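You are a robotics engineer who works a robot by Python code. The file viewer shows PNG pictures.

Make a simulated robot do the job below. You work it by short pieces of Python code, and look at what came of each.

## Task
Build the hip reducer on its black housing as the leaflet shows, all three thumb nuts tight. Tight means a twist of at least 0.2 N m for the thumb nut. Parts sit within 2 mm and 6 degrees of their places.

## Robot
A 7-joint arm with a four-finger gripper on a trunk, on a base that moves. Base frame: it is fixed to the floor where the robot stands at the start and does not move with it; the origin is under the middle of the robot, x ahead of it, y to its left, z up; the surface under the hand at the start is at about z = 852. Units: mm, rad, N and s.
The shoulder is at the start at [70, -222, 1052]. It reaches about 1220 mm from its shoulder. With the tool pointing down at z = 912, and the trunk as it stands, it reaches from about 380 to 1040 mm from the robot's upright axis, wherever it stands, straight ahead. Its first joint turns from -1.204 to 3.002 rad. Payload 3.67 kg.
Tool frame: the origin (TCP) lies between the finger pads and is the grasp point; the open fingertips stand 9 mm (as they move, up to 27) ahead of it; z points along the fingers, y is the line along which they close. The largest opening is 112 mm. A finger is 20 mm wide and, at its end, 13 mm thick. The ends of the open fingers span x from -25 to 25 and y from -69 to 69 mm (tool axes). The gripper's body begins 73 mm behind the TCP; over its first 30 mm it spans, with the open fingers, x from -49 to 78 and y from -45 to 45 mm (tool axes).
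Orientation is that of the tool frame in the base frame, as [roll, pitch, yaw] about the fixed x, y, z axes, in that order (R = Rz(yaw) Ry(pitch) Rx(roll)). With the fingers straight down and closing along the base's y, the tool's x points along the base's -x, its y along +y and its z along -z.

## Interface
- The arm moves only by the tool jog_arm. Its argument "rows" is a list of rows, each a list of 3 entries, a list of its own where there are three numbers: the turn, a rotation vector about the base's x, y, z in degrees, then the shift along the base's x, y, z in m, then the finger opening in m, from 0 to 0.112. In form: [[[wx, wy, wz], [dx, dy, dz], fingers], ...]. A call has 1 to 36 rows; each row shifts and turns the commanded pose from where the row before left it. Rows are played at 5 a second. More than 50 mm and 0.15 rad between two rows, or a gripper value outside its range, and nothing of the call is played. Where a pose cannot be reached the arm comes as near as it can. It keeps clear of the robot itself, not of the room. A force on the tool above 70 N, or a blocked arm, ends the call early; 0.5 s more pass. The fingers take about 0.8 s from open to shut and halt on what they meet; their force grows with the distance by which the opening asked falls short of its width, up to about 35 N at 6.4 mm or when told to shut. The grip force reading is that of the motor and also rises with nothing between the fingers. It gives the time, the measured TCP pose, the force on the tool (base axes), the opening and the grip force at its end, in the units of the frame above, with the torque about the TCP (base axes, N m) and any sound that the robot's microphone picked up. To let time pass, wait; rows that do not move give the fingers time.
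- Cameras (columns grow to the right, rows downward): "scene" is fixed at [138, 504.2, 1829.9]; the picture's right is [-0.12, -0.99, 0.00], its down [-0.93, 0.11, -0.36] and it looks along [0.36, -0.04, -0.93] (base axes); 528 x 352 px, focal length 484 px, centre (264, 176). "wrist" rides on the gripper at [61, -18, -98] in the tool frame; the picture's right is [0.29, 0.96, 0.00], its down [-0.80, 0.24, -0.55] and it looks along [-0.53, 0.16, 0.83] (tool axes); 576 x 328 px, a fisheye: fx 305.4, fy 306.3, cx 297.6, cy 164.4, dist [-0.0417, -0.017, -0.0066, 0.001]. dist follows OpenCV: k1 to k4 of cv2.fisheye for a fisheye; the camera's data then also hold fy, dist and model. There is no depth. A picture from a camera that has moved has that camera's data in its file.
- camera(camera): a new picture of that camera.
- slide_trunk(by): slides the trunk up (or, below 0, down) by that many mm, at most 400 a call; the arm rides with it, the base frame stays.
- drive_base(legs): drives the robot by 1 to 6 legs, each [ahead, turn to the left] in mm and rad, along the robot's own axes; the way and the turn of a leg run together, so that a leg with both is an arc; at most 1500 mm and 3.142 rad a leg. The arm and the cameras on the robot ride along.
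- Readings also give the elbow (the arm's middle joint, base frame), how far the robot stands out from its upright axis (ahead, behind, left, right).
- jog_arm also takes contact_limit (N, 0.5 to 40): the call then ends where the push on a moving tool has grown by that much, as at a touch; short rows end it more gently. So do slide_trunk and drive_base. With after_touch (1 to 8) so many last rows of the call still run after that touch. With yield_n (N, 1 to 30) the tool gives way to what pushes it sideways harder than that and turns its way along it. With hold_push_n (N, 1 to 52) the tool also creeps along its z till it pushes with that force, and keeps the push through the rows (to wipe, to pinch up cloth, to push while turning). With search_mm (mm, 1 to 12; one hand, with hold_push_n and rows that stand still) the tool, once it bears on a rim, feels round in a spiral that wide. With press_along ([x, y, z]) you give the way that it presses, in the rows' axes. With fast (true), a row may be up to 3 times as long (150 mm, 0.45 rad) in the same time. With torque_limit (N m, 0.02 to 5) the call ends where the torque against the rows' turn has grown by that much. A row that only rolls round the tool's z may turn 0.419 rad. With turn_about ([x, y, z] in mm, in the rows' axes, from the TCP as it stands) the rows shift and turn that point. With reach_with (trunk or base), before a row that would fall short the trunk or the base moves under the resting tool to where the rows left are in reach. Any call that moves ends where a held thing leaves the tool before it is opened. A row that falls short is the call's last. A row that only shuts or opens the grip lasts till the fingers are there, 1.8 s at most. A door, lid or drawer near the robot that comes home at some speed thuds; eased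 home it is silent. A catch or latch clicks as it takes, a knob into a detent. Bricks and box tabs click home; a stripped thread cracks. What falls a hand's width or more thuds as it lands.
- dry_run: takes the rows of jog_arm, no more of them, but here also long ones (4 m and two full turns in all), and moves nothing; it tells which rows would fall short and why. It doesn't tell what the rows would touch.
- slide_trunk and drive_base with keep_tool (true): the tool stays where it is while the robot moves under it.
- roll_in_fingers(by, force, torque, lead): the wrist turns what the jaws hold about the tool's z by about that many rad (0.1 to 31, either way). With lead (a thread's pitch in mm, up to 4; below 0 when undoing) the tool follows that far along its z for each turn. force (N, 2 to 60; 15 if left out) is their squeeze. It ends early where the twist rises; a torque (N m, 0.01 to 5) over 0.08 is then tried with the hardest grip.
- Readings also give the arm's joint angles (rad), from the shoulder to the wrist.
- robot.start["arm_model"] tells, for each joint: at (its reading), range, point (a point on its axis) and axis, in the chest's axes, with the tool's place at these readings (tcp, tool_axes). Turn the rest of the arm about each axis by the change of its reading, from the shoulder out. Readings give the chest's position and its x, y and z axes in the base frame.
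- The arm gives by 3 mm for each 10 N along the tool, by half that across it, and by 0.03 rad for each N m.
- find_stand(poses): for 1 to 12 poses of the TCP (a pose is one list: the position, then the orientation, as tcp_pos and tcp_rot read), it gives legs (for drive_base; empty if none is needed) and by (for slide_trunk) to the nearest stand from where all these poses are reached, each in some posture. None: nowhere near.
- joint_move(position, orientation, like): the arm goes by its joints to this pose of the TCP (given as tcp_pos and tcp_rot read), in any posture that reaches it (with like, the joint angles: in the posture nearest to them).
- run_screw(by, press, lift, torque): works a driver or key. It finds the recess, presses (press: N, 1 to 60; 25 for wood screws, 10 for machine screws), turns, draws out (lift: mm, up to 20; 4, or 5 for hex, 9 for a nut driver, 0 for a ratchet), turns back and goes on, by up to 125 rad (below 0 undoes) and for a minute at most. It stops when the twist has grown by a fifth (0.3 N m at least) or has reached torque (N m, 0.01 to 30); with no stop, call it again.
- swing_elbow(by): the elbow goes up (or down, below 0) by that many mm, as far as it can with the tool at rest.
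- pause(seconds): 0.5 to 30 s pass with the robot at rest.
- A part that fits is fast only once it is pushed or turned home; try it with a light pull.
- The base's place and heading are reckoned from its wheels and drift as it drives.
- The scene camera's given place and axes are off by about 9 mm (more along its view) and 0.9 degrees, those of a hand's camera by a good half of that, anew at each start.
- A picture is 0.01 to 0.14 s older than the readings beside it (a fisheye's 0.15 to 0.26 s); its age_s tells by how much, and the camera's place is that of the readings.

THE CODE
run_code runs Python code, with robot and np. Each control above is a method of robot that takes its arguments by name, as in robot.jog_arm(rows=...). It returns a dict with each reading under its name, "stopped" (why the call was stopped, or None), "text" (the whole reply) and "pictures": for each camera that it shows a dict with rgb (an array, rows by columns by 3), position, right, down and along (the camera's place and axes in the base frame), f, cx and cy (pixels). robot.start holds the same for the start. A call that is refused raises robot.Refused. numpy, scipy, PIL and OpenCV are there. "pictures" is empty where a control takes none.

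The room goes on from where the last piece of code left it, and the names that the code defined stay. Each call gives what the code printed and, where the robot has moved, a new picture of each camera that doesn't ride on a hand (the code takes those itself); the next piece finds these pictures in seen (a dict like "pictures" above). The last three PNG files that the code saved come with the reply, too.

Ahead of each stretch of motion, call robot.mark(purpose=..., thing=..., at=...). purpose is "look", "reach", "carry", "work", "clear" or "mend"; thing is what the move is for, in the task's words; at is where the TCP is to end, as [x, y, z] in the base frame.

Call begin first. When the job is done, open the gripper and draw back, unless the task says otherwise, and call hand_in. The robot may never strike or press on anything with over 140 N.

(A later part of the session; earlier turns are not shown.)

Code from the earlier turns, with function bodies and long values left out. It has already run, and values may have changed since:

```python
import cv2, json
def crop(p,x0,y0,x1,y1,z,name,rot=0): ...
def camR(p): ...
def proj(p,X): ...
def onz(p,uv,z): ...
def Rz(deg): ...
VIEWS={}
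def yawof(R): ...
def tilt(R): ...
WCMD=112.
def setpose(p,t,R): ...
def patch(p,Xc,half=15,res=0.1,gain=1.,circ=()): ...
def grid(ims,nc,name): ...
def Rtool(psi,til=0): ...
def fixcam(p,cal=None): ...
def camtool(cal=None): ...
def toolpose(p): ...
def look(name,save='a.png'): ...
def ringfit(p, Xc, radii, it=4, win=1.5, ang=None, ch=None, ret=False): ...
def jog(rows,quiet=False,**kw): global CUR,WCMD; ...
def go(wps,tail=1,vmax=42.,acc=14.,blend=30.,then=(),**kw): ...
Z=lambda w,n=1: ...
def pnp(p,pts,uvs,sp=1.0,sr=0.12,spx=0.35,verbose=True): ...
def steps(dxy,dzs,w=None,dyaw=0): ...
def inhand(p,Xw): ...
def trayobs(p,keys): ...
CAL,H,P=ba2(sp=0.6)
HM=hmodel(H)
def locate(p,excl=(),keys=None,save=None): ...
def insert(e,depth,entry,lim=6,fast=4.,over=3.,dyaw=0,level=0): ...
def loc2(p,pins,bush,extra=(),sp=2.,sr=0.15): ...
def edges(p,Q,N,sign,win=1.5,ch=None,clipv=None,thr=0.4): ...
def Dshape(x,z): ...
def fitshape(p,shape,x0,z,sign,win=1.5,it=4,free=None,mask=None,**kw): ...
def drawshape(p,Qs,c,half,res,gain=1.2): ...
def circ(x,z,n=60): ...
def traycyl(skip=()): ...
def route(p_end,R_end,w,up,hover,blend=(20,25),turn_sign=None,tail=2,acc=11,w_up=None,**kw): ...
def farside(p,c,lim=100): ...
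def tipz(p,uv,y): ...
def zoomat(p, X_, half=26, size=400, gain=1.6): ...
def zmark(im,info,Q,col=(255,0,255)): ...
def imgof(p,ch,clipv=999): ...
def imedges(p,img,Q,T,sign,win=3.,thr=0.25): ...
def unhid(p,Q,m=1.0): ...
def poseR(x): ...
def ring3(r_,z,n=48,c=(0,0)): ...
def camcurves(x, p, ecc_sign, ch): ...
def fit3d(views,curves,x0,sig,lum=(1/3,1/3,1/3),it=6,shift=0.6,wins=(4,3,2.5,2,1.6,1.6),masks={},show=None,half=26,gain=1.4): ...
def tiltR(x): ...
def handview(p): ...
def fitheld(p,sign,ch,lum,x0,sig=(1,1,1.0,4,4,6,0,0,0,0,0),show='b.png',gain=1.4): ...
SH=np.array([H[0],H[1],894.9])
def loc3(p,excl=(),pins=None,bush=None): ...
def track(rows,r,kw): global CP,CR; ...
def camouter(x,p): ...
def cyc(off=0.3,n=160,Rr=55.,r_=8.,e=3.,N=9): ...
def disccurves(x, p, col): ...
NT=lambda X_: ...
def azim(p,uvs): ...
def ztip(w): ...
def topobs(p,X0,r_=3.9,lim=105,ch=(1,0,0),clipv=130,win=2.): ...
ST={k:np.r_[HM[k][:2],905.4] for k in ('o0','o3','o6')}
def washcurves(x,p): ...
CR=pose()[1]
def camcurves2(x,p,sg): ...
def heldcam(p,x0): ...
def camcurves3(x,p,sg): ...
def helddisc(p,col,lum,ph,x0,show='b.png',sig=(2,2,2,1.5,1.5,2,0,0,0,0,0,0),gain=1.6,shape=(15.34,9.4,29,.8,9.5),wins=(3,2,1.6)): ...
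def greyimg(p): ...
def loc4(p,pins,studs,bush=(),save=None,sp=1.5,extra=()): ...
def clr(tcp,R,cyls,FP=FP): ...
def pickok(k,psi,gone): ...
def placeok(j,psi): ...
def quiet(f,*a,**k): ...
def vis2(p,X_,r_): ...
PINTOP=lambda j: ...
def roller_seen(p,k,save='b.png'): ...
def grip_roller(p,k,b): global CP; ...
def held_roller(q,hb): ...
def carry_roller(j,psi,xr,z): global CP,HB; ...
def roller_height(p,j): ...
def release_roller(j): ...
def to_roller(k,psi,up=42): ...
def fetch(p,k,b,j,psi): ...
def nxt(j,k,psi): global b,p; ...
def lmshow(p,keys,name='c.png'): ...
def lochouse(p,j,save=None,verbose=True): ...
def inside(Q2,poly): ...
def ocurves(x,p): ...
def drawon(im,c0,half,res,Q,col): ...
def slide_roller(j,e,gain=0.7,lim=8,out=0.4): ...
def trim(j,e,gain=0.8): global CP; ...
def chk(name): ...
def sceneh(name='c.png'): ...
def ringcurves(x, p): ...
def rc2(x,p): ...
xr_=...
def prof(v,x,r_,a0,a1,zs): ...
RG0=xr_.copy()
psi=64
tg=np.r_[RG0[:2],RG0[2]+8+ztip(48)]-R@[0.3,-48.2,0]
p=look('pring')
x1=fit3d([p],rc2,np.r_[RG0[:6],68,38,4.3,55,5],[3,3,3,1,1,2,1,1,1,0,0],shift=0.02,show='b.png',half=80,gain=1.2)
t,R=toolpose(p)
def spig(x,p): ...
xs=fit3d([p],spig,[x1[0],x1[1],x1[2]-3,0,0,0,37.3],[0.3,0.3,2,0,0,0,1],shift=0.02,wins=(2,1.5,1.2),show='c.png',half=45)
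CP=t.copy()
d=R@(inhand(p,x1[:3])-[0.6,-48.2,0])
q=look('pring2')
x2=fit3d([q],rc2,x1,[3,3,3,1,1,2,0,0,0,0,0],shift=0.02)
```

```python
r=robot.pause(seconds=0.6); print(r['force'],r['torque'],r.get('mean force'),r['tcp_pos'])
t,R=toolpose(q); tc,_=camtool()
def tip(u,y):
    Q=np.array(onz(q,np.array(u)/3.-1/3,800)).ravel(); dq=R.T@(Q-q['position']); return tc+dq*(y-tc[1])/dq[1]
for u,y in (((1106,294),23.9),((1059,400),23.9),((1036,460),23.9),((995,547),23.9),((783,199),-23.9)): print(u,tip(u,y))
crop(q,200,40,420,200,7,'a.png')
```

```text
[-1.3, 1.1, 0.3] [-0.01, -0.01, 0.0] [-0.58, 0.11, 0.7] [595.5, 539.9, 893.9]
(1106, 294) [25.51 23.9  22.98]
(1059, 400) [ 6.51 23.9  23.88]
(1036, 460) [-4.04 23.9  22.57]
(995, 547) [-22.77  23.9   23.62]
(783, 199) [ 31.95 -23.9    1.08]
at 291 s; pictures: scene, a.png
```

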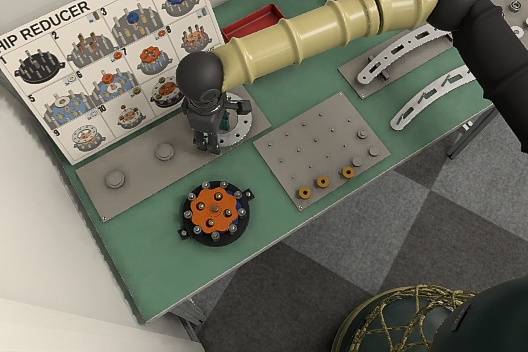

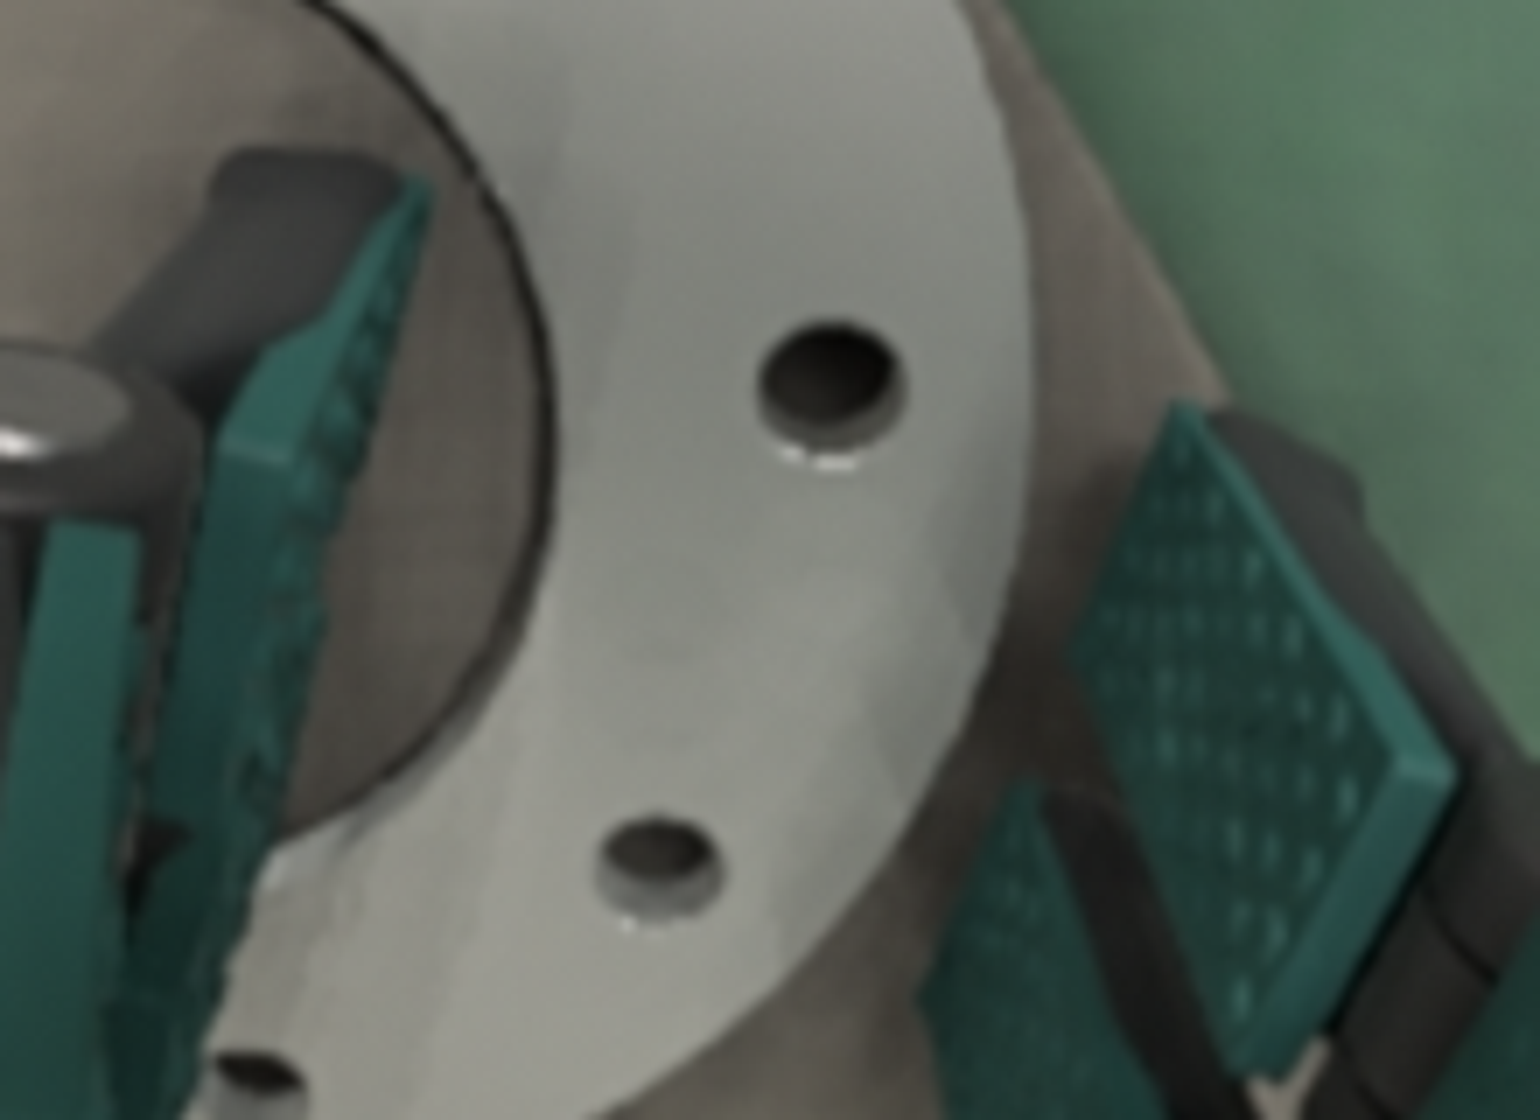

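```python
r=jog(steps([0.3,-0.15],[1.3,1.2,1.0,0.8])+Z(48,2),contact_limit=5.5)
q=look('pring3',None); x2=fit3d([q],rc2,x2,[3,3,3,1,1,2,0,0,0,0,0],shift=0.02); print('in hand',inhand(q,x2[:3]),np.degrees(toolpose(q)[1].T@poseR(x2)[:,2])); crop(q,200,40,420,200,7,'a.png')
```

```text
t=292.1 p=[595.4 539.9 893.8] yaw=64.32 tilt=[0.07 0.22] F=[-0.2, 0.6, 2.2] T=[-0.02, -0.02, 0.0] w=47.8 g=0.1 q7=-2.424 {'stopped': 'stopped in row 4: the force on the tool changed by as much as was asked'}
   rows 6 read-cmd [-1.25 -0.45  4.2 ]
fit [639.32 519.35 868.61   0.27   0.12  14.05  67.81  37.78   4.49  55.     5.  ] med 0.12 n 257 shift [-0. -0.]
in hand [  0.5  -48.83  25.02] [ -0.09  -0.18 -57.3 ]
at 292 s; pictures: scene, a.png
```

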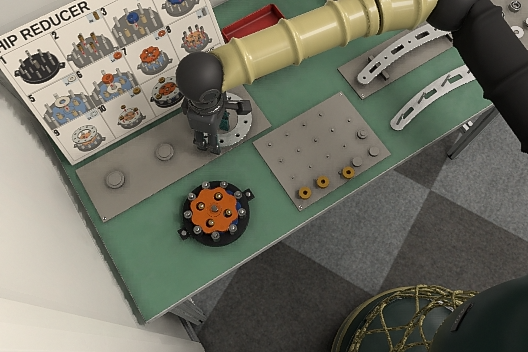

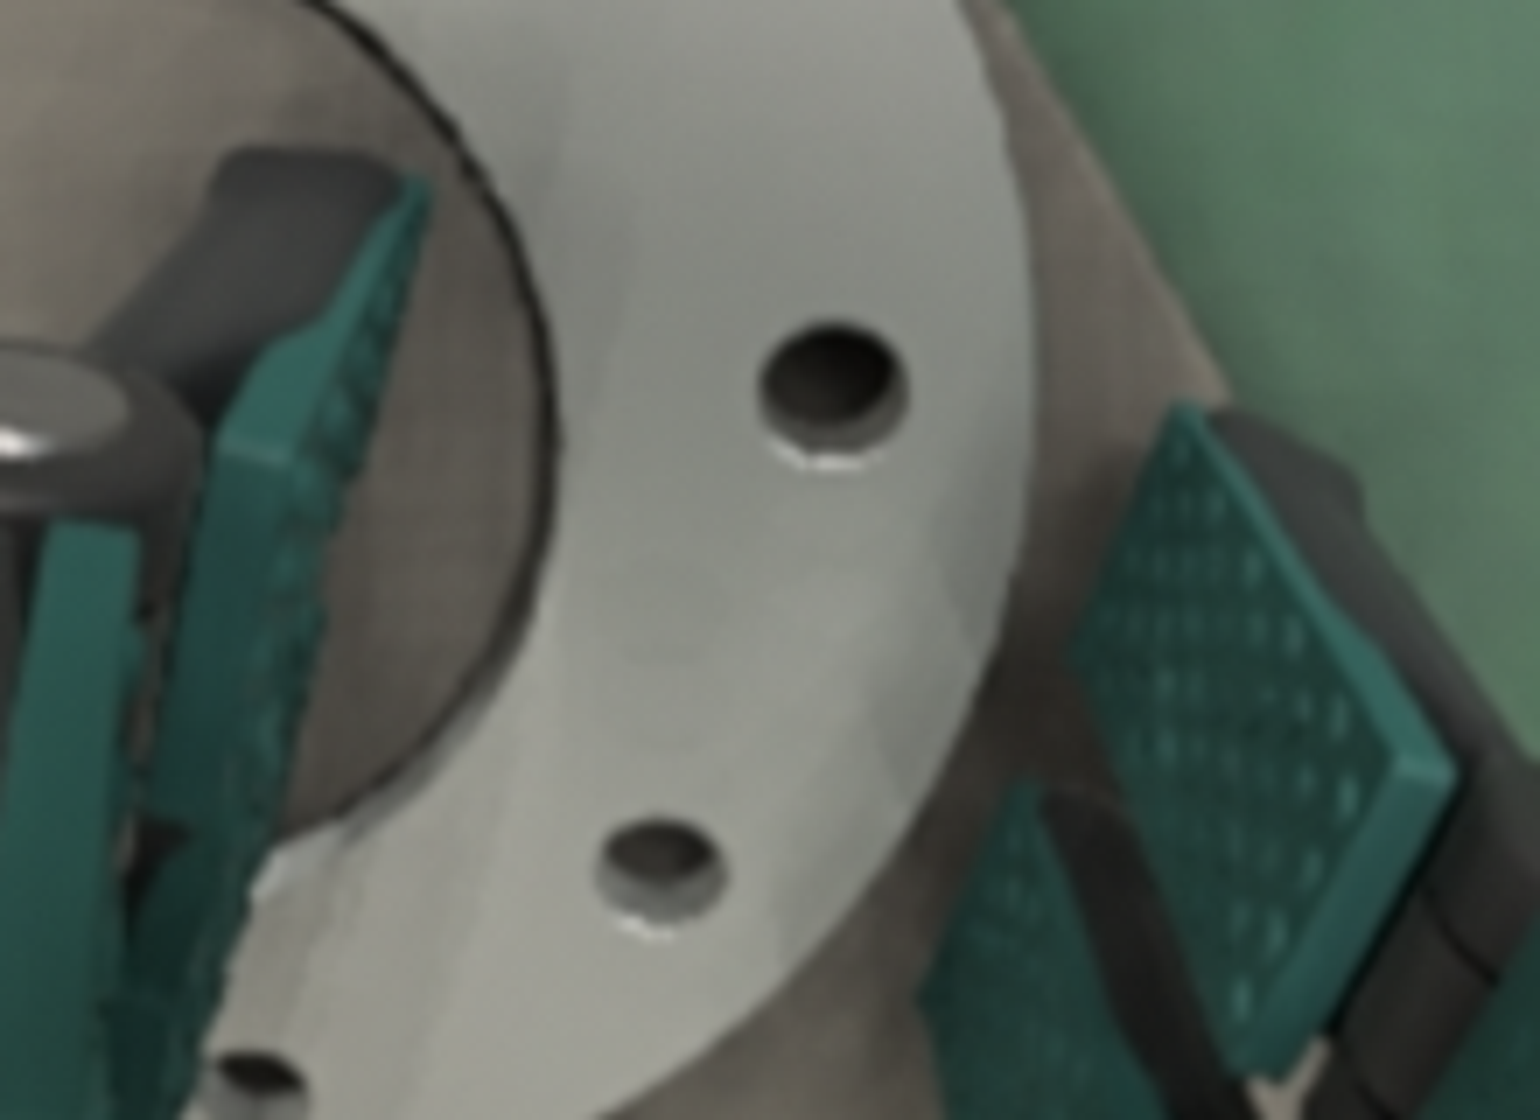

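```python
cand=[]
for n,v in VIEWS.items():
    Q=ring3(37,0,36)[0]+RG0[:3]; u=proj(v,Q); ok=unhid(v,Q)&(u[:,1]>3)&(u[:,0]>25)&(u[:,0]<550)
    d=v['position']-RG0[:3]
    if ok.mean()>0.5: cand.append(n); print(n,round(ok.mean(),2),np.round(d),round(np.degrees(np.arctan2(d[1],d[0]))),end=' | ')
```

```text
v1 1.0 [-268.  -72.  377.] -165 | v4 0.75 [-127. -173.  150.] -126 | g0 0.58 [-126. -174.  131.] -126 | h0 1.0 [-225.   19.  172.] 175 | h0b 1.0 [-225.   20.  144.] 175 | h0c 1.0 [-224.   20.  142.] 175 | h0_ 1.0 [-229.   18.  191.] 176 | h0_b 1.0 [-228.   18.  154.] 176 | rel0 1.0 [-228.   21.  147.] 175 | rel0b 1.0 [-227.   19.  154.] 175 | h0_c 1.0 [-227.   17.  154.] 176 | h0_d 1.0 [-229.   22.  153.] 175 | h0_e 1.0 [-229.   22.  149.] 175 | pr2 1.0 [ -77. -211.  147.] -110 | gr2 0.89 [ -77. -211.  133.] -110 | h2_ 0.58 [-199.   20.  180.] 174 | h3_ 1.0 [-202.   33.  192.] 171 | h3_t 1.0 [-201.   34.  190.] 170 | h3_u 1.0 [-201.   34.  190.] 170 | h3_b 1.0 [-201.   37.  168.] 170 | h3_c 1.0 [-203.   35.  161.] 170 | h3_d 1.0 [-204.   34.  166.] 170 | h3_e 1.0 [-204.   34.  164.] 171 | rel3 0.86 [-204.   35.  148.] 170 | pring 0.75 [-48. -43. 134.] -138 | pring2 0.81 [-53. -43. 127.] -141 | pring3 0.81 [-53. -43. 127.] -141 |
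at 292 s; pictures: none, as the robot has not moved
```

```python
def unroll(v,x,r0=31,r1=41):
    A=np.radians(np.arange(-180,180,0.25)); rr=np.arange(r1,r0,-0.05)
    Q=np.stack([x[0]+rr[:,None]*np.cos(A),x[1]+rr[:,None]*np.sin(A),x[2]+0*rr[:,None]*A],-1); u=proj(v,Q.reshape(-1,3)).astype(np.float32).reshape(len(rr),len(A),2)
    im=np.clip(cv2.remap(v['rgb'].astype(np.float32),u[...,0],u[...,1],cv2.INTER_CUBIC)*1.5,0,255).astype(np.uint8)
    for a in range(-180,180,30): cv2.putText(im,str(a),((a+180)*4,14),0,0.5,(255,0,0),1)
    for r_ in (38,36,34): im[int((r1-r_)/0.05),::8]=(255,0,255)
    return im
ims=[]; XF={}
for n in ('pring3','pring','pr2','h3_e','v4'):
    v=VIEWS[n]; XF[n]=quiet(fit3d,[v],rc2,np.r_[(x2 if n=='pring3' else x1)[:6],67.85,37.8,4.4,55,5],[3,3,2,.3,.3,2,0,0,0,0,0],shift=0.02); ims.append(unroll(v,XF[n]))
grid(ims,1,'b.png')
```

```text
at 292 s; pictures: b.png
```

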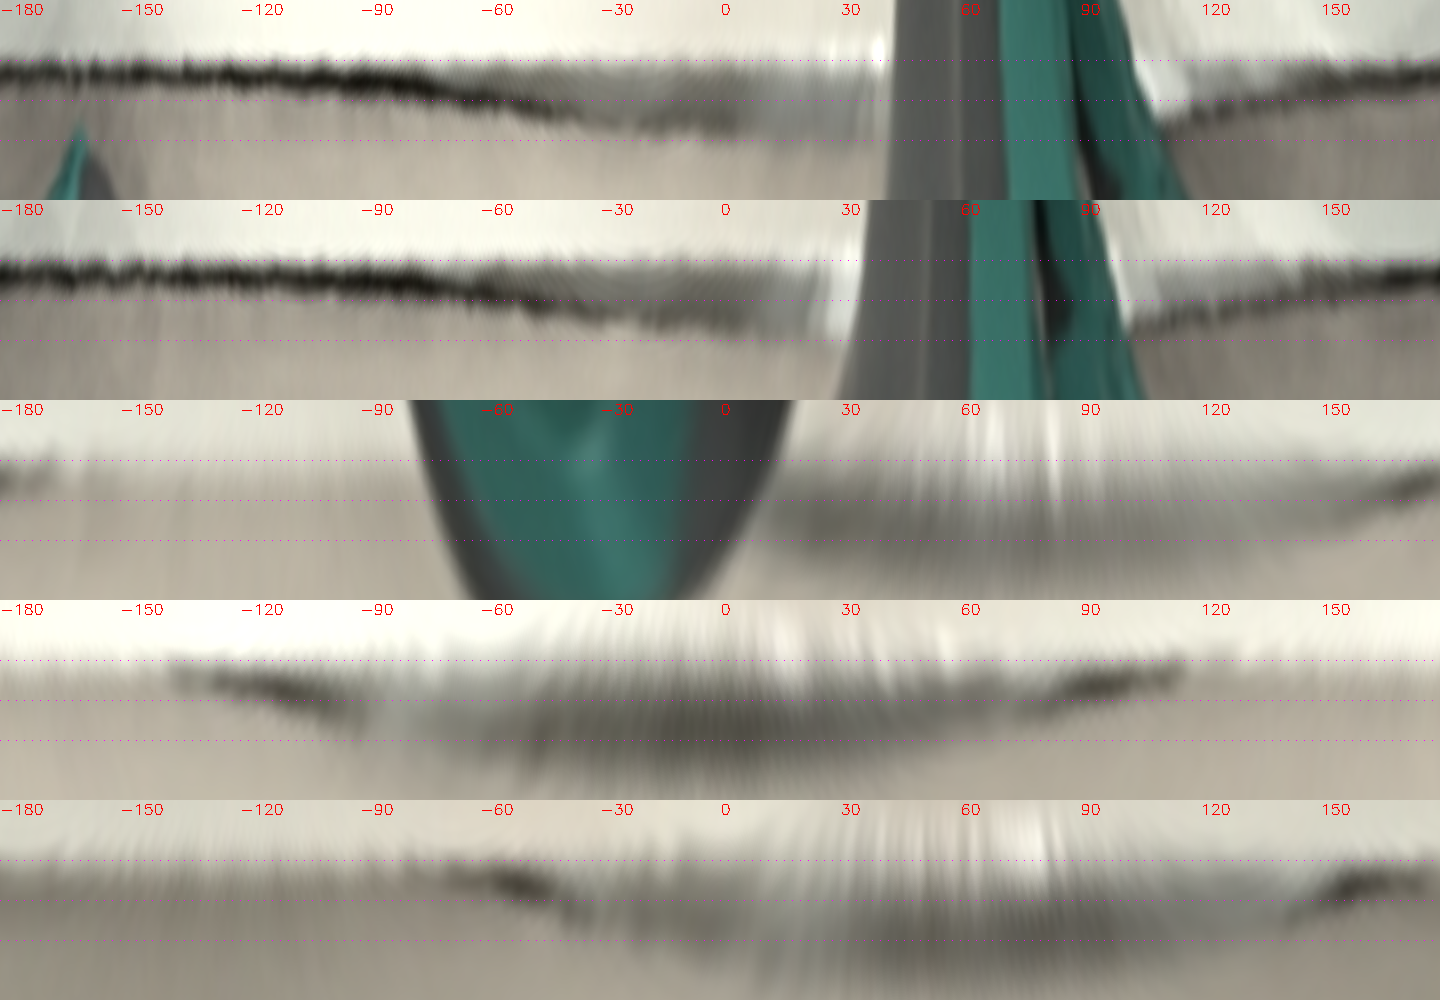

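```python
r=jog(Z(33.5,2))
q=look('gring0',None); x2=fit3d([q],rc2,x2,[3,3,3,1,1,2,0,0,0,0,0],shift=0.02); print('in hand',inhand(q,x2[:3]),np.degrees(toolpose(q)[1].T@poseR(x2)[:,2])); crop(q,200,40,420,200,7,'a.png')
```

```text
t=293.1 p=[595.6 540.8 894.2] yaw=64.32 tilt=[0.02 0.12] F=[-0.7, -0.5, 3.2] T=[-0.15, -0.03, 0.0] w=38.2 g=21.0 q7=-2.424 {'mean force': [0.49, -0.27, 2.26]}
   rows 2 read-cmd [-0.43  0.67  0.4 ]
fit [638.65 519.58 868.14   0.07  -0.01  14.06  67.81  37.78   4.49  55.     5.  ] med 0.14 n 244 shift [-0.  0.]
in hand [  0.02 -48.54  25.73] [ -0.05  -0.05 -57.3 ]
at 293 s; pictures: scene, a.png
```

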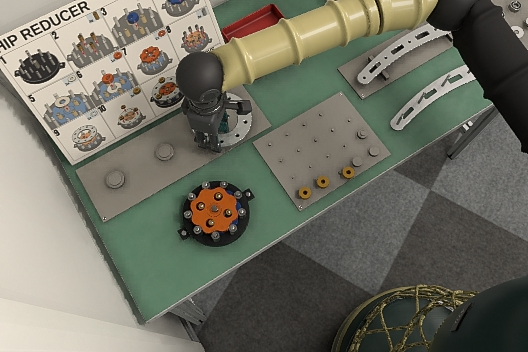

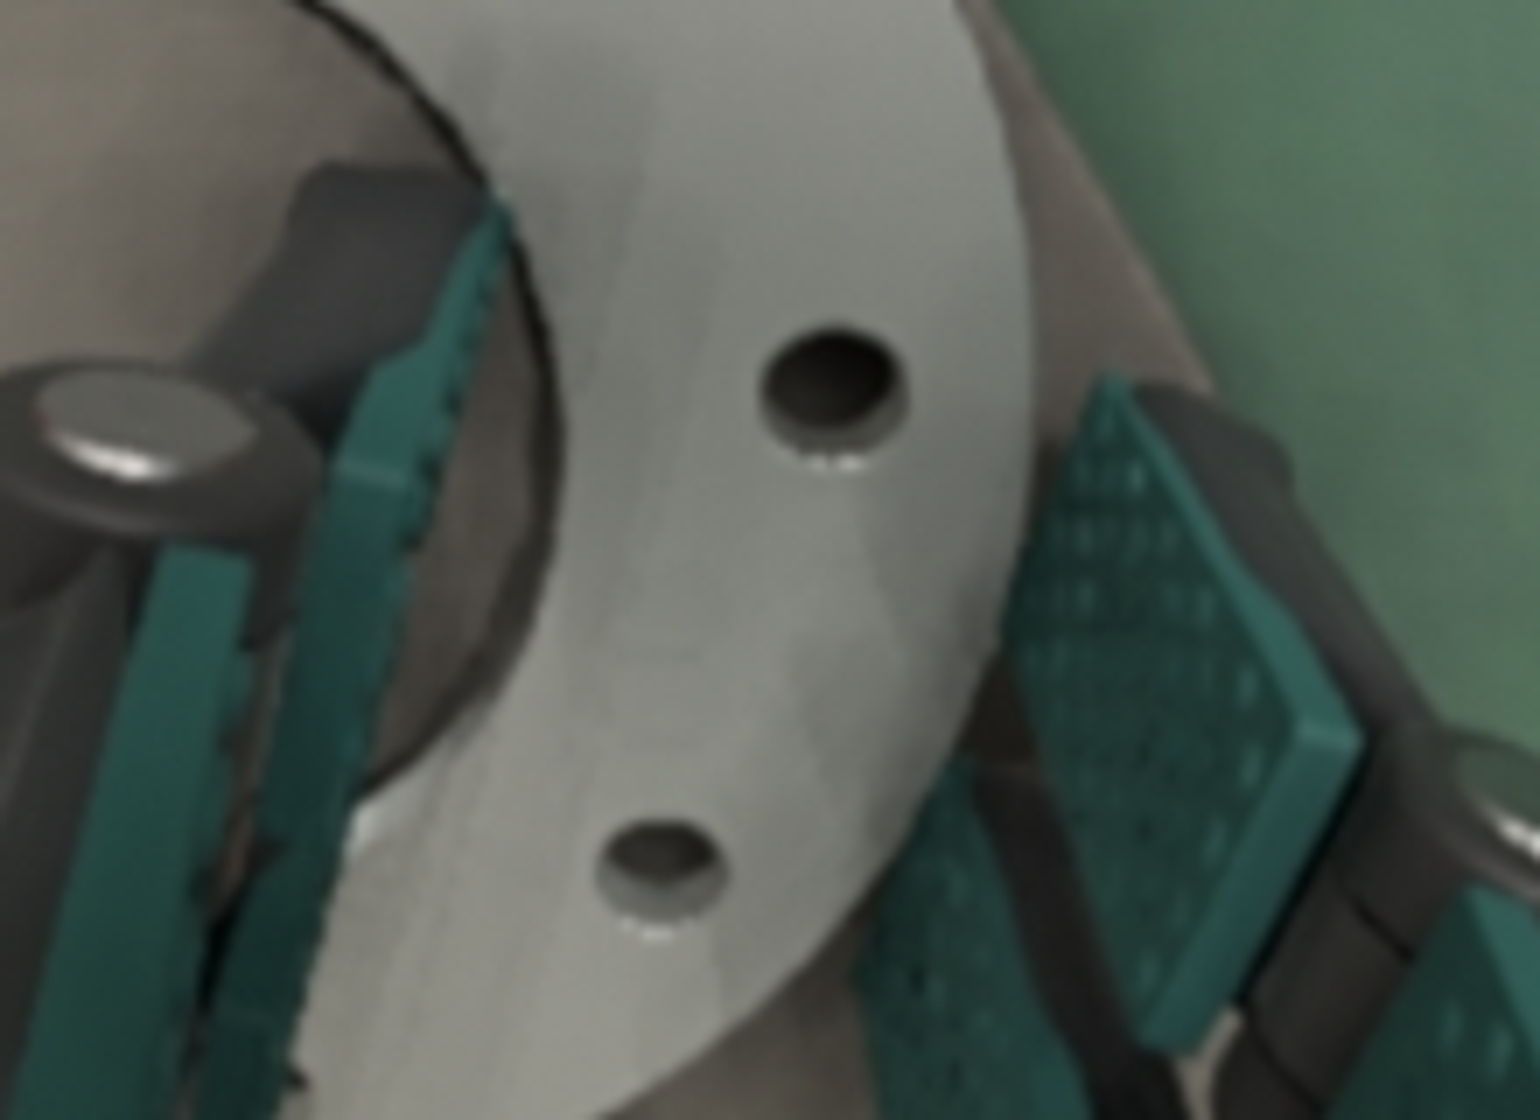

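```python
robot.mark(purpose='carry',thing='cover ring',at=[383.3,576,921.3])
r=jog(steps([0,0],[-1.5,-2,-2.5])+Z(WCMD,2))
q=look('gring1',None); x3=fit3d([q],rc2,x2+np.r_[0,0,5,np.zeros(8)],[3,3,3,3,3,2,0,0,0,0,0],shift=0.02,wins=(6,4,3,2,1.6),show='b.png',half=80); print('in hand',inhand(q,x3[:3]),np.degrees(toolpose(q)[1].T@poseR(x3)[:,2])); crop(q,200,40,420,200,7,'a.png')
```

```text
t=294.2 p=[595.6 539.  897.6] yaw=64.32 tilt=[-0.03  0.14] F=[-0.3, 0.3, -1.1] T=[0.0, 0.06, 0.01] w=38.2 g=20.6 q7=-2.426 {'mean force': [-0.16, 0.0, -1.44]}
   rows 5 read-cmd [-0.36 -1.23 -2.26]
fit [639.82 518.2  871.49   0.12   0.07  13.98  67.81  37.78   4.49  55.     5.  ] med 0.12 n 244 shift [-0.  0.]
in hand [  0.03 -48.59  25.75] [ -0.06  -0.09 -57.3 ]
at 294 s; pictures: scene, b.png, a.png
```

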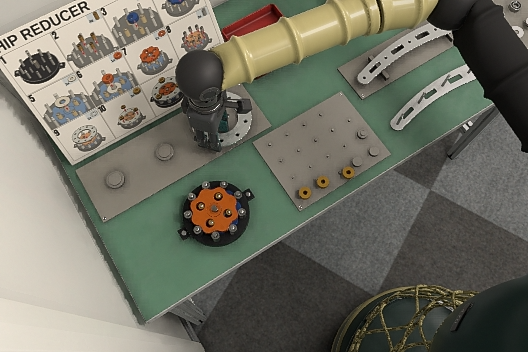

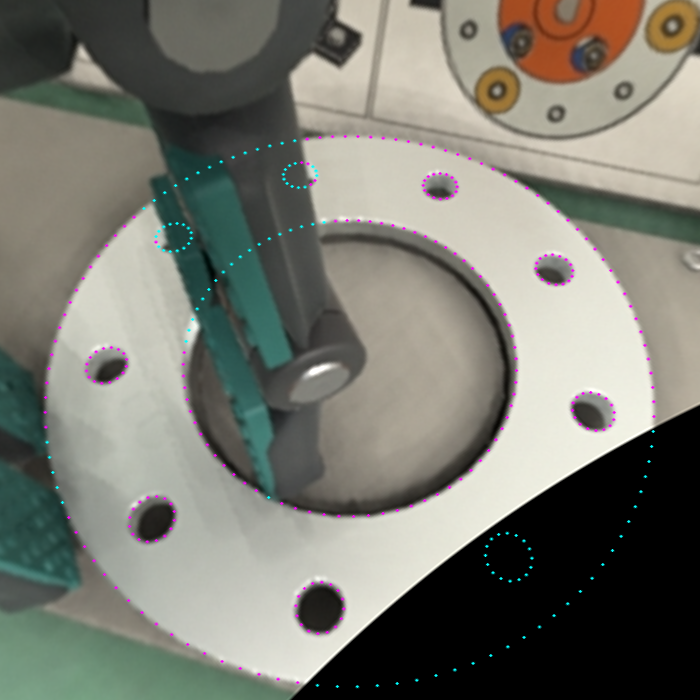

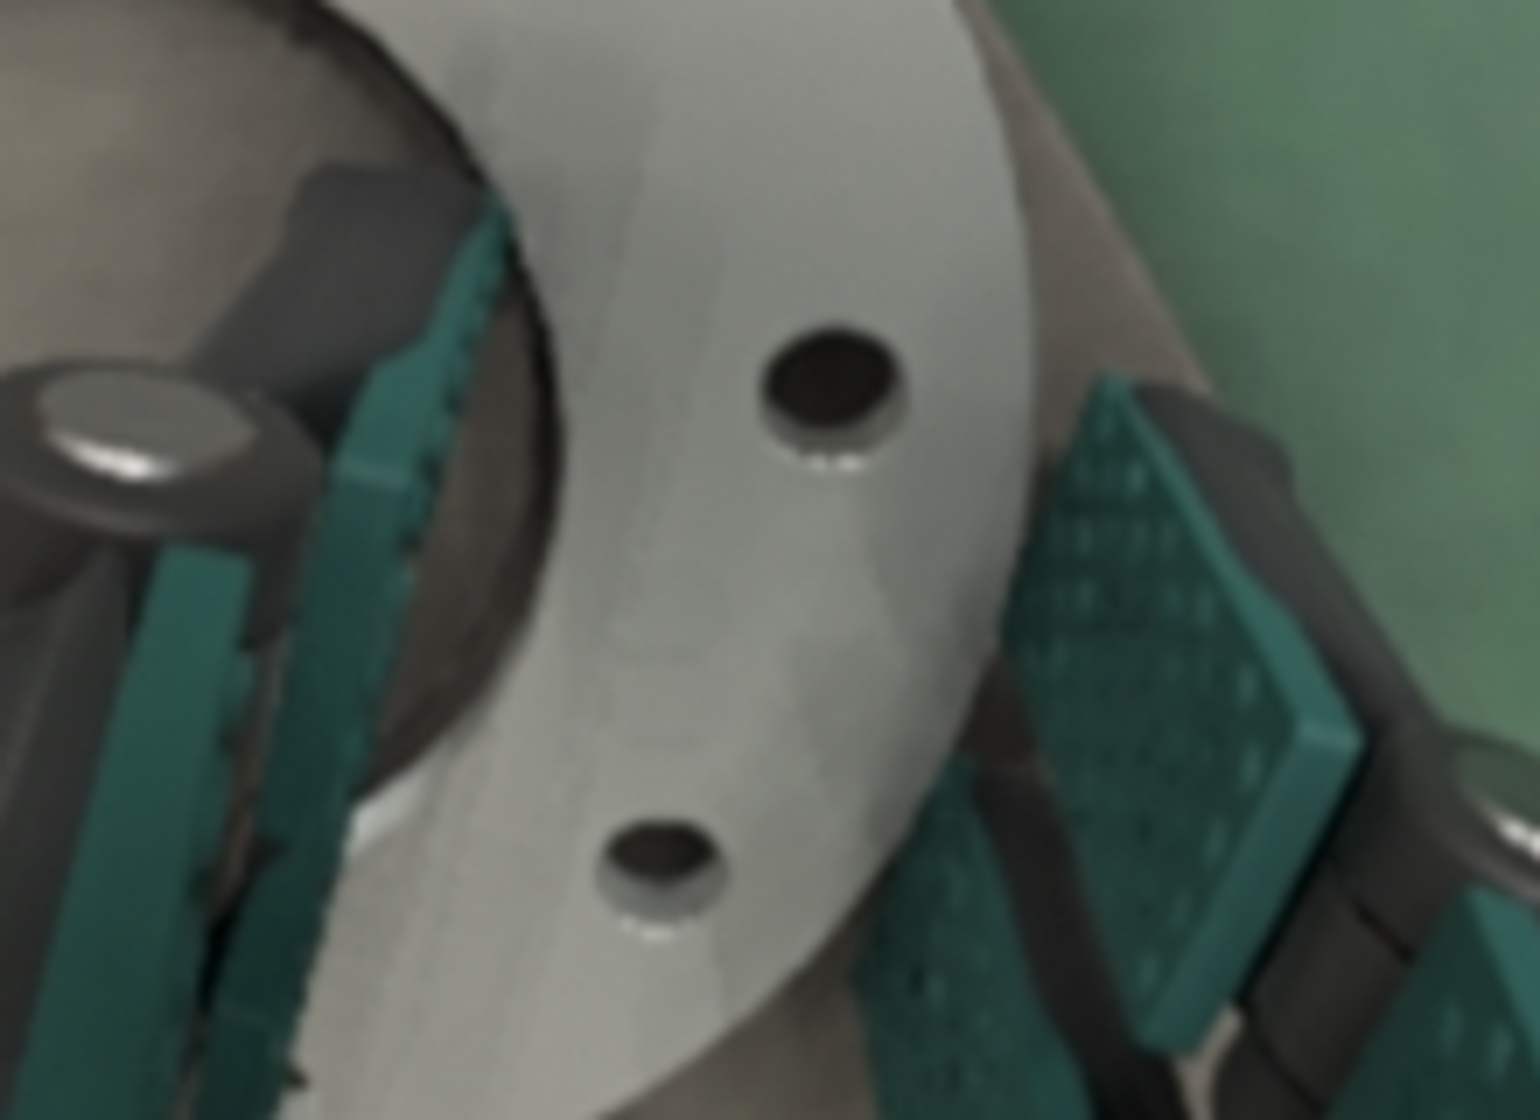

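```python
t,R=toolpose(q); HRc=inhand(q,x3[:3]); HRR=R.T@poseR(x3)     # ring top centre and ring axes in the hand
Rg=Rz(H[2]+80)@HRR.T; print(yawof(Rg),tilt(Rg))
tg=np.r_[SH[:2],906.5+6+5]-Rg@HRc; print(tg)
robot.mark(purpose='carry',thing='cover ring',at=[tg[0],tg[1],921.2])
go([(np.r_[CP[:2],957],CR,None),(np.r_[tg[:2],957],Rg,None),(tg,Rg,None)],acc=6,vmax=30,blend=[25,11],tail=2)
p=look('hring')
```

```text
64.25033200812523 [0.1  0.01]
[382.85 576.03 943.17]
t=297.7 p=[381.9 576.2 943.4] yaw=64.32 tilt=[-0.03  0.14] F=[0.1, -0.5, -1.8] T=[0.04, 0.07, 0.0] w=38.2 g=21.1 q7=-2.077 {'mean force': [0.58, 0.19, -1.56]}
   rows 17 read-cmd [-0.95  0.17  0.23]
at 298 s; pictures: scene, a.png
```

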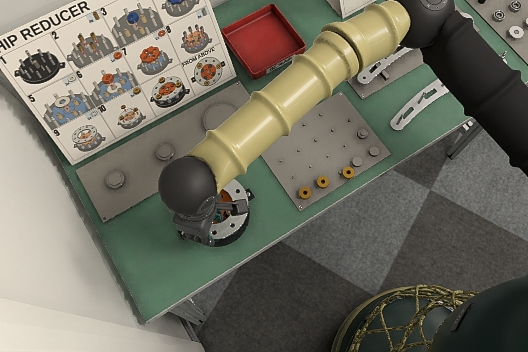

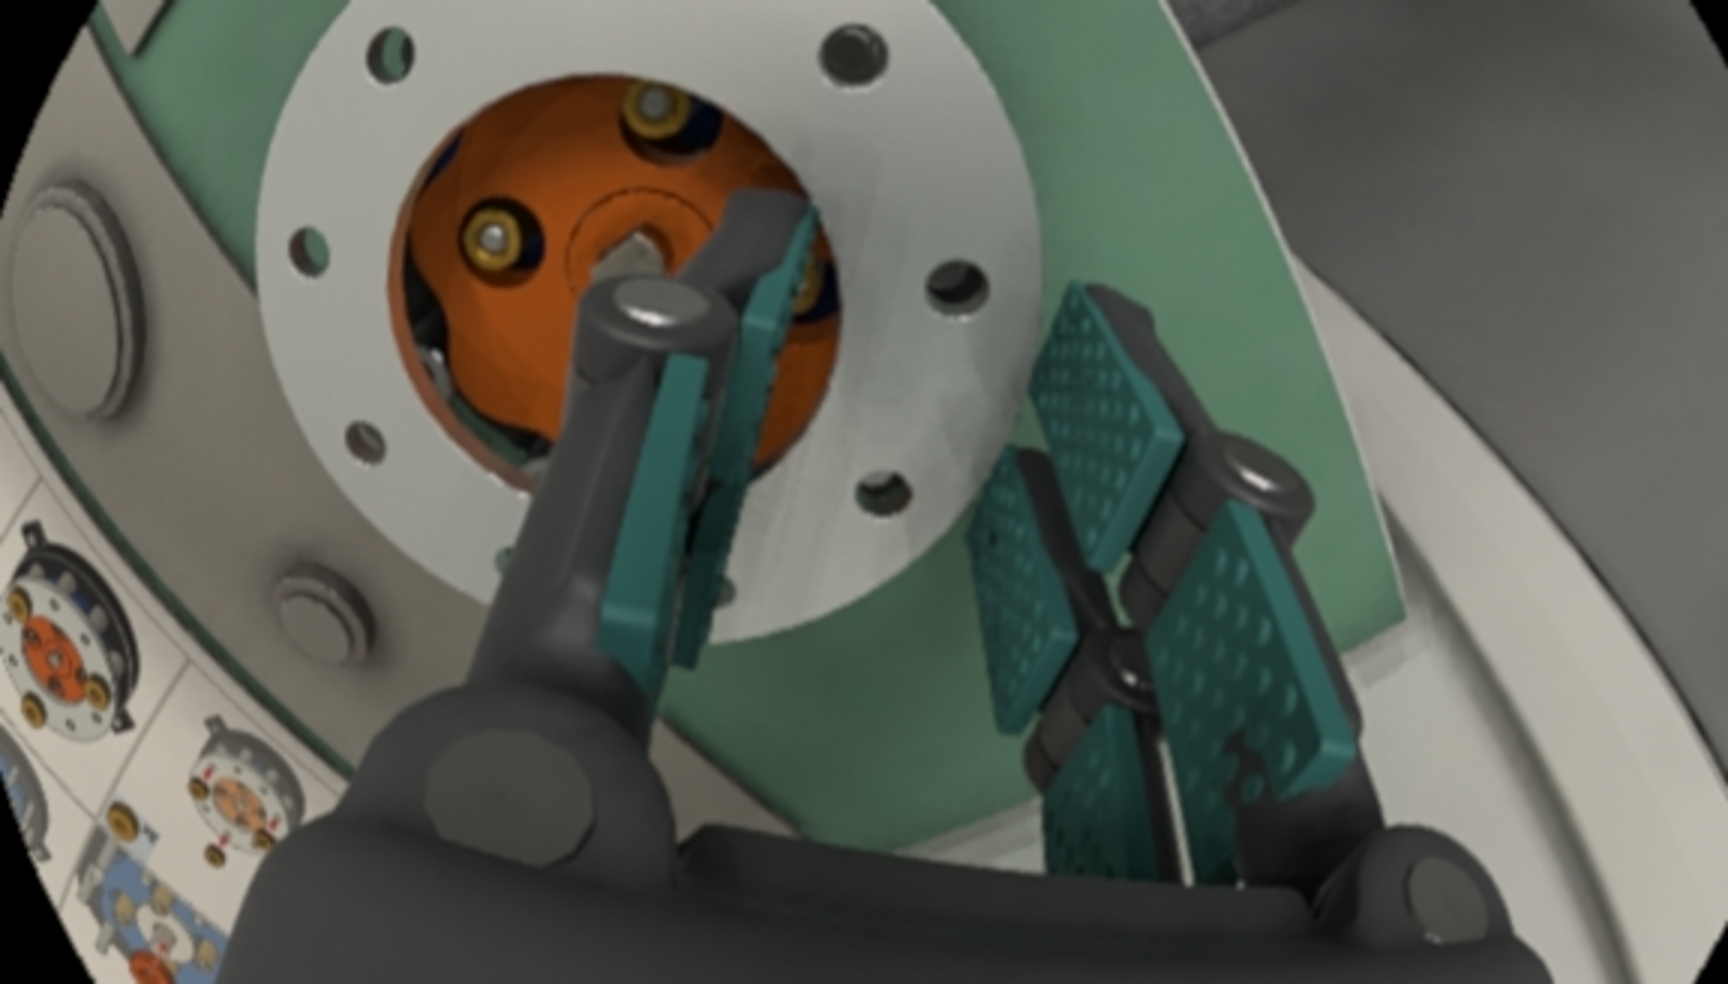

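```python
def ringloc(p,show=True):
    fixcam(p); t0=p['position'].copy(); R0_=camR(p)
    for it in range(3):
        pts=[];uv=[]
        for k in ('i0','i3'):
            X0=np.r_[HM[k][:2],888.3]; res=ringfit(p,X0,[(5.9,-1),(3.7,1)],ch=[1,1.4,-1.2],win=2.0 if it==0 else 1.2); pts.append(X0); uv.append(proj(p,res[0])[0])
        setpose(p,t0,R0_); pnp(p,pts,uv,sp=1.5,sr=.1,spx=0.4,verbose=it==2)
    t,R=toolpose(p); Rr=R@HRR; th=np.degrees(np.arctan2(Rr[1,0],Rr[0,0]))
    x=fit3d([p],rc2,np.r_[t+R@HRc,0,0,th,67.81,37.78,4.49,55,5],[1,1,1,1,1,1,0,0,0,0,0],shift=0.02)
    print('tool',t,'in hand',inhand(p,x[:3]),'offset',x[:2]-SH[:2],'bottom',x[2]-5,'yaw err',x[5]-(H[2]+80))
    if show:
        ims=[patch(p,X_,10,.05,2.2,c_) for X_,c_ in ((HM['i0'],(3,5.9)),(HM['i3'],(3,5.9)),(HM['o7']+[0,0,1],(3,4)),(ST['o6']+[0,0,1],(3,4)))]; grid(ims,4,'b.png')
    return t,x
t,x4=ringloc(p)
```

```text
pnp [-0.05 -0.34 -0.68 -0.01  0.01  0.01] res [0.1, 0.0, -0.1, -0.0]
fit [425.65 554.38 917.2    0.16   0.11  14.07  67.81  37.78   4.49  55.     5.  ] med 0.13 n 249 shift [0. 0.]
tool [381.87 575.42 943.02] in hand [  0.02 -48.59  25.77] offset [-1.   -0.52] bottom 912.2047819012857 yaw err 0.12224955971654339
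at 298 s; pictures: b.png
```

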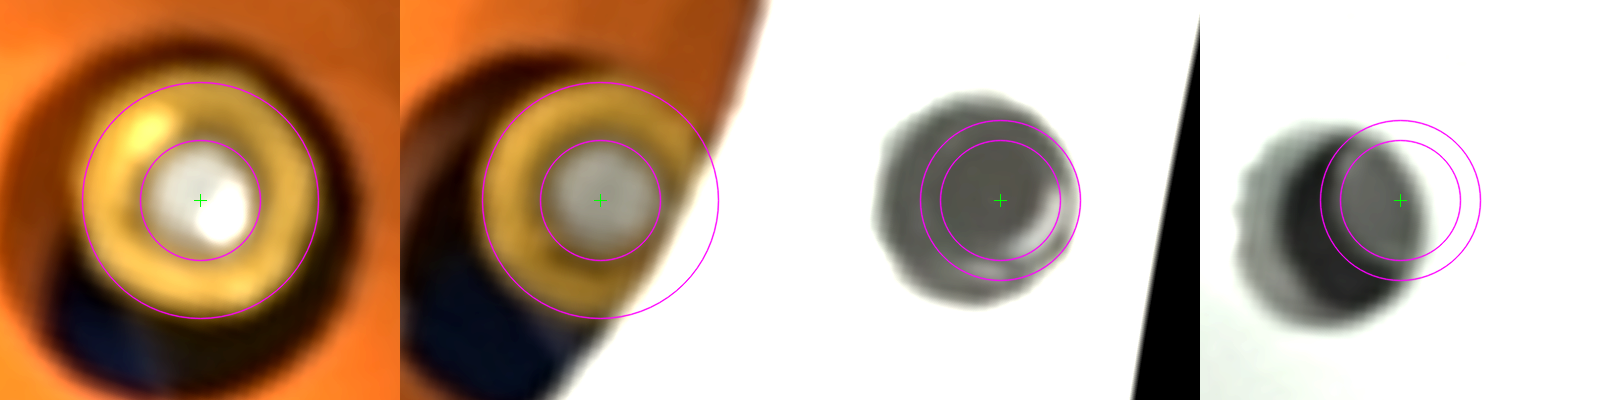

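```python
CP=t.copy()
r=jog(steps([0.85,0.4],[3.0,1.6,1.2,1.2,1.2,1.5,2.3],dyaw=-0.08)+Z(WCMD,1),contact_limit=4)
p=look('hring2'); t,x4=ringloc(p)
```

```text
t=299.5 p=[383.3 575.6 930.8] yaw=64.21 tilt=[-0.03  0.14] F=[-0.2, 1.7, -2.3] T=[0.03, 0.07, 0.0] w=38.2 g=21.1 q7=-2.072 
   rows 8 read-cmd [ 0.58 -0.22 -0.22]
pnp [ 0.34  0.07  2.33  0.01 -0.02 -0.  ] res [-0.2, 0.1, 0.2, -0.1]
fit [426.94 554.69 906.78   0.25   0.07  14.02  67.81  37.78   4.49  55.     5.  ] med 0.13 n 249 shift [-0.  0.]
tool [383.16 575.66 932.66] in hand [ -0.02 -48.58  25.8 ] offset [ 0.29 -0.21] bottom 901.7832013537093 yaw err 0.06634489990786285
at 300 s; pictures: scene, a.png, b.png
```

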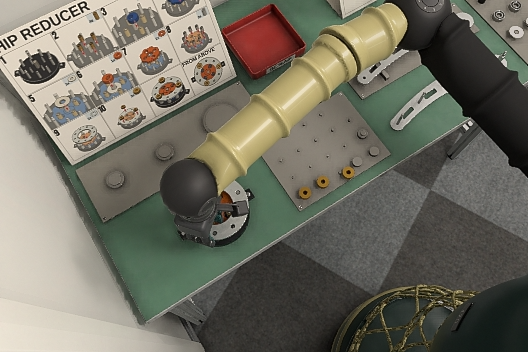

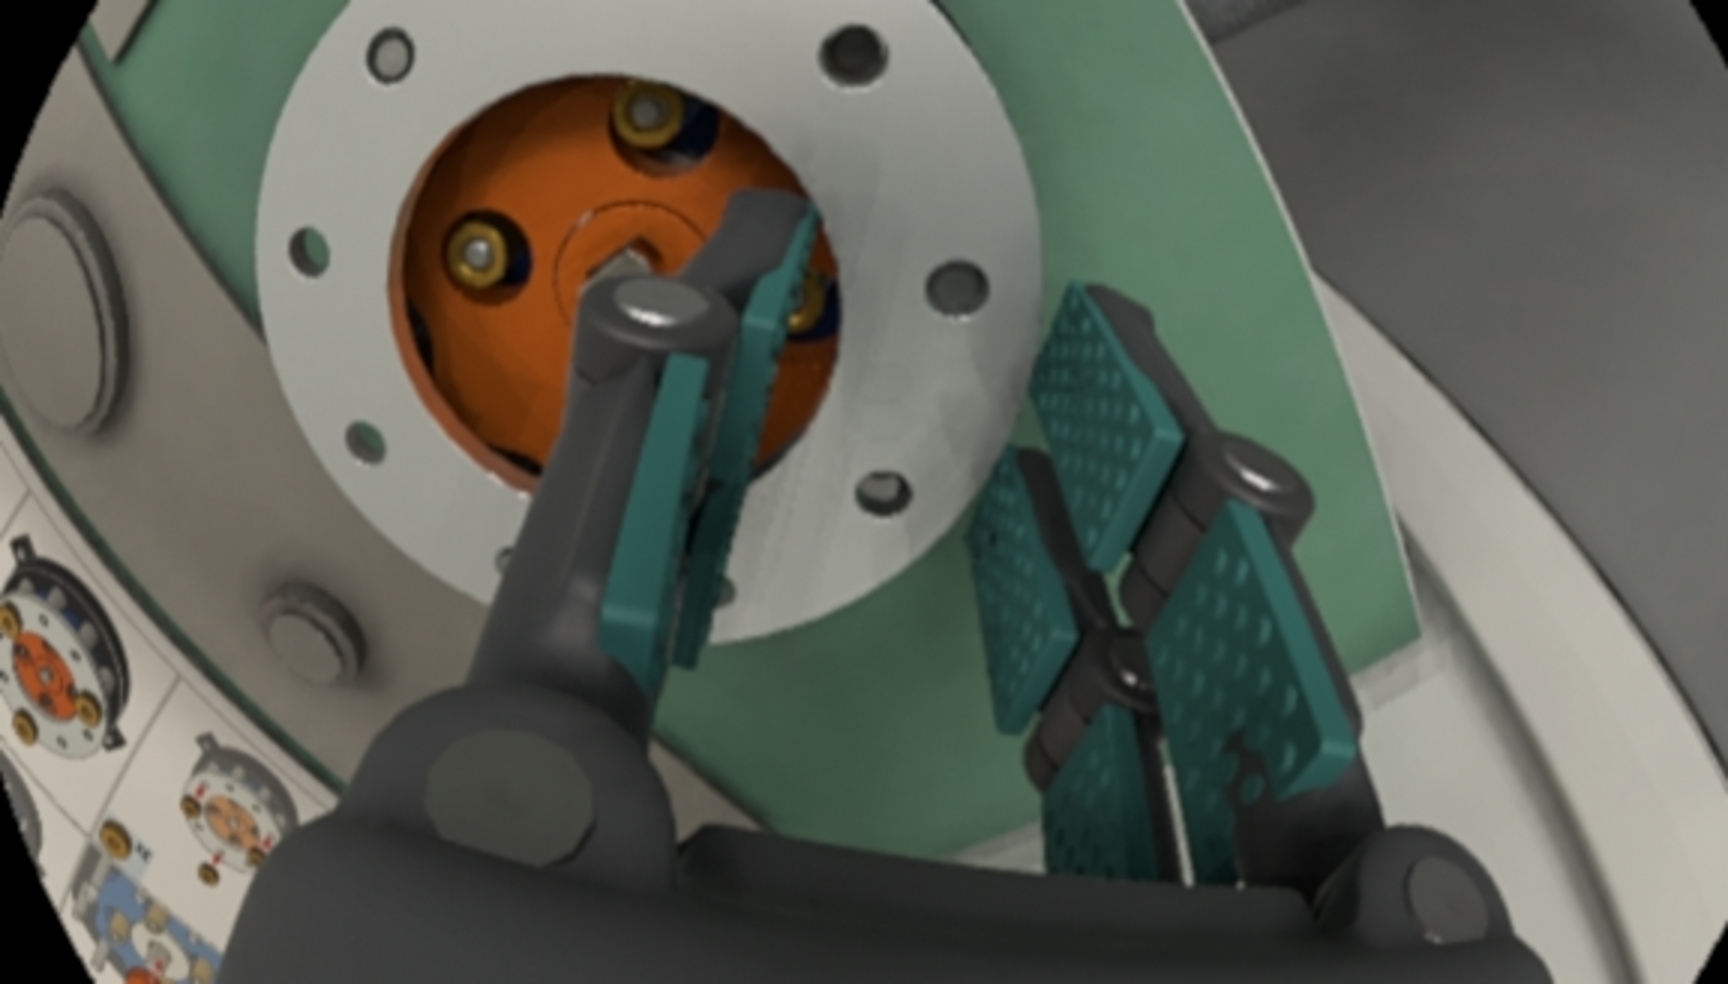

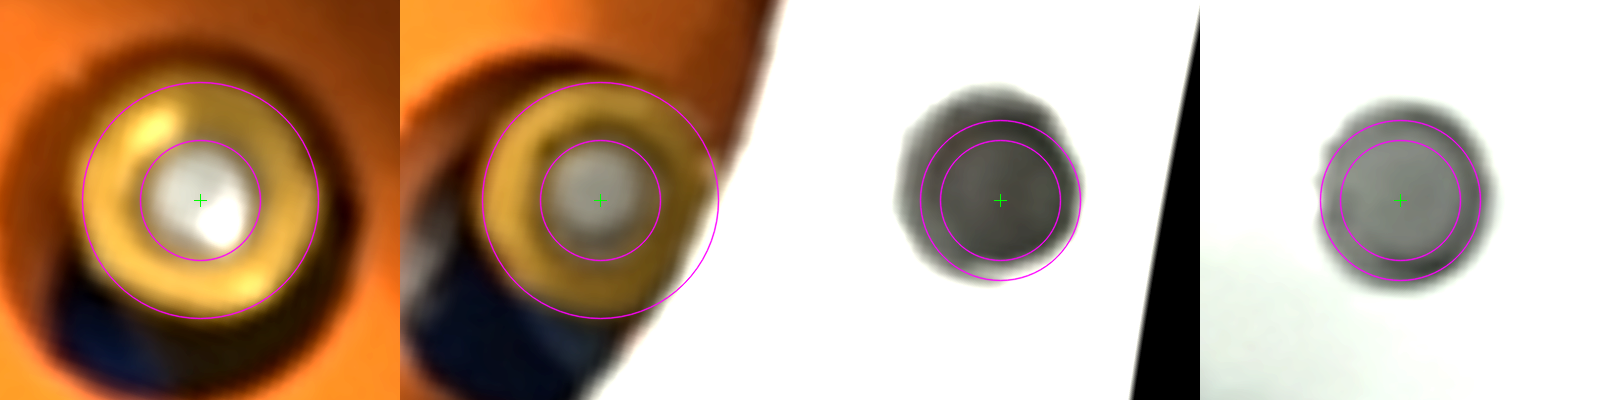

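```python
CP=t.copy()
r=jog(steps([-0.1,0.15],[2.5,1.6,1.3,1.3,1.8,1.6,1.2,1.0,0.8])+Z(WCMD,1),contact_limit=5)
p=look('hring3'); t,x4=ringloc(p)
```

```text
t=301.6 p=[382.2 577.1 923.1] yaw=64.32 tilt=[0.02 0.12] F=[-1.7, -0.1, 0.9] T=[0.07, -0.07, -0.02] w=38.2 g=20.7 q7=-2.072 {'stopped': 'stopped in row 8: the force on the tool changed by as much as was asked'}
   rows 10 read-cmd [-0.86  1.29  3.54]
pnp [ 0.17 -1.55 -0.56 -0.02  0.    0.  ] res [0.1, 0.0, -0.1, -0.1]
fit [426.65 555.24 896.42   0.25  -0.1   14.12  67.81  37.78   4.49  55.     5.  ] med 0.21 n 243 shift [-0. -0.]
tool [382.84 576.26 922.22] in hand [  0.04 -48.58  25.81] offset [0.   0.34] bottom 891.4239017759049 yaw err 0.16788978048047554
at 302 s; pictures: scene, a.png, b.png
```

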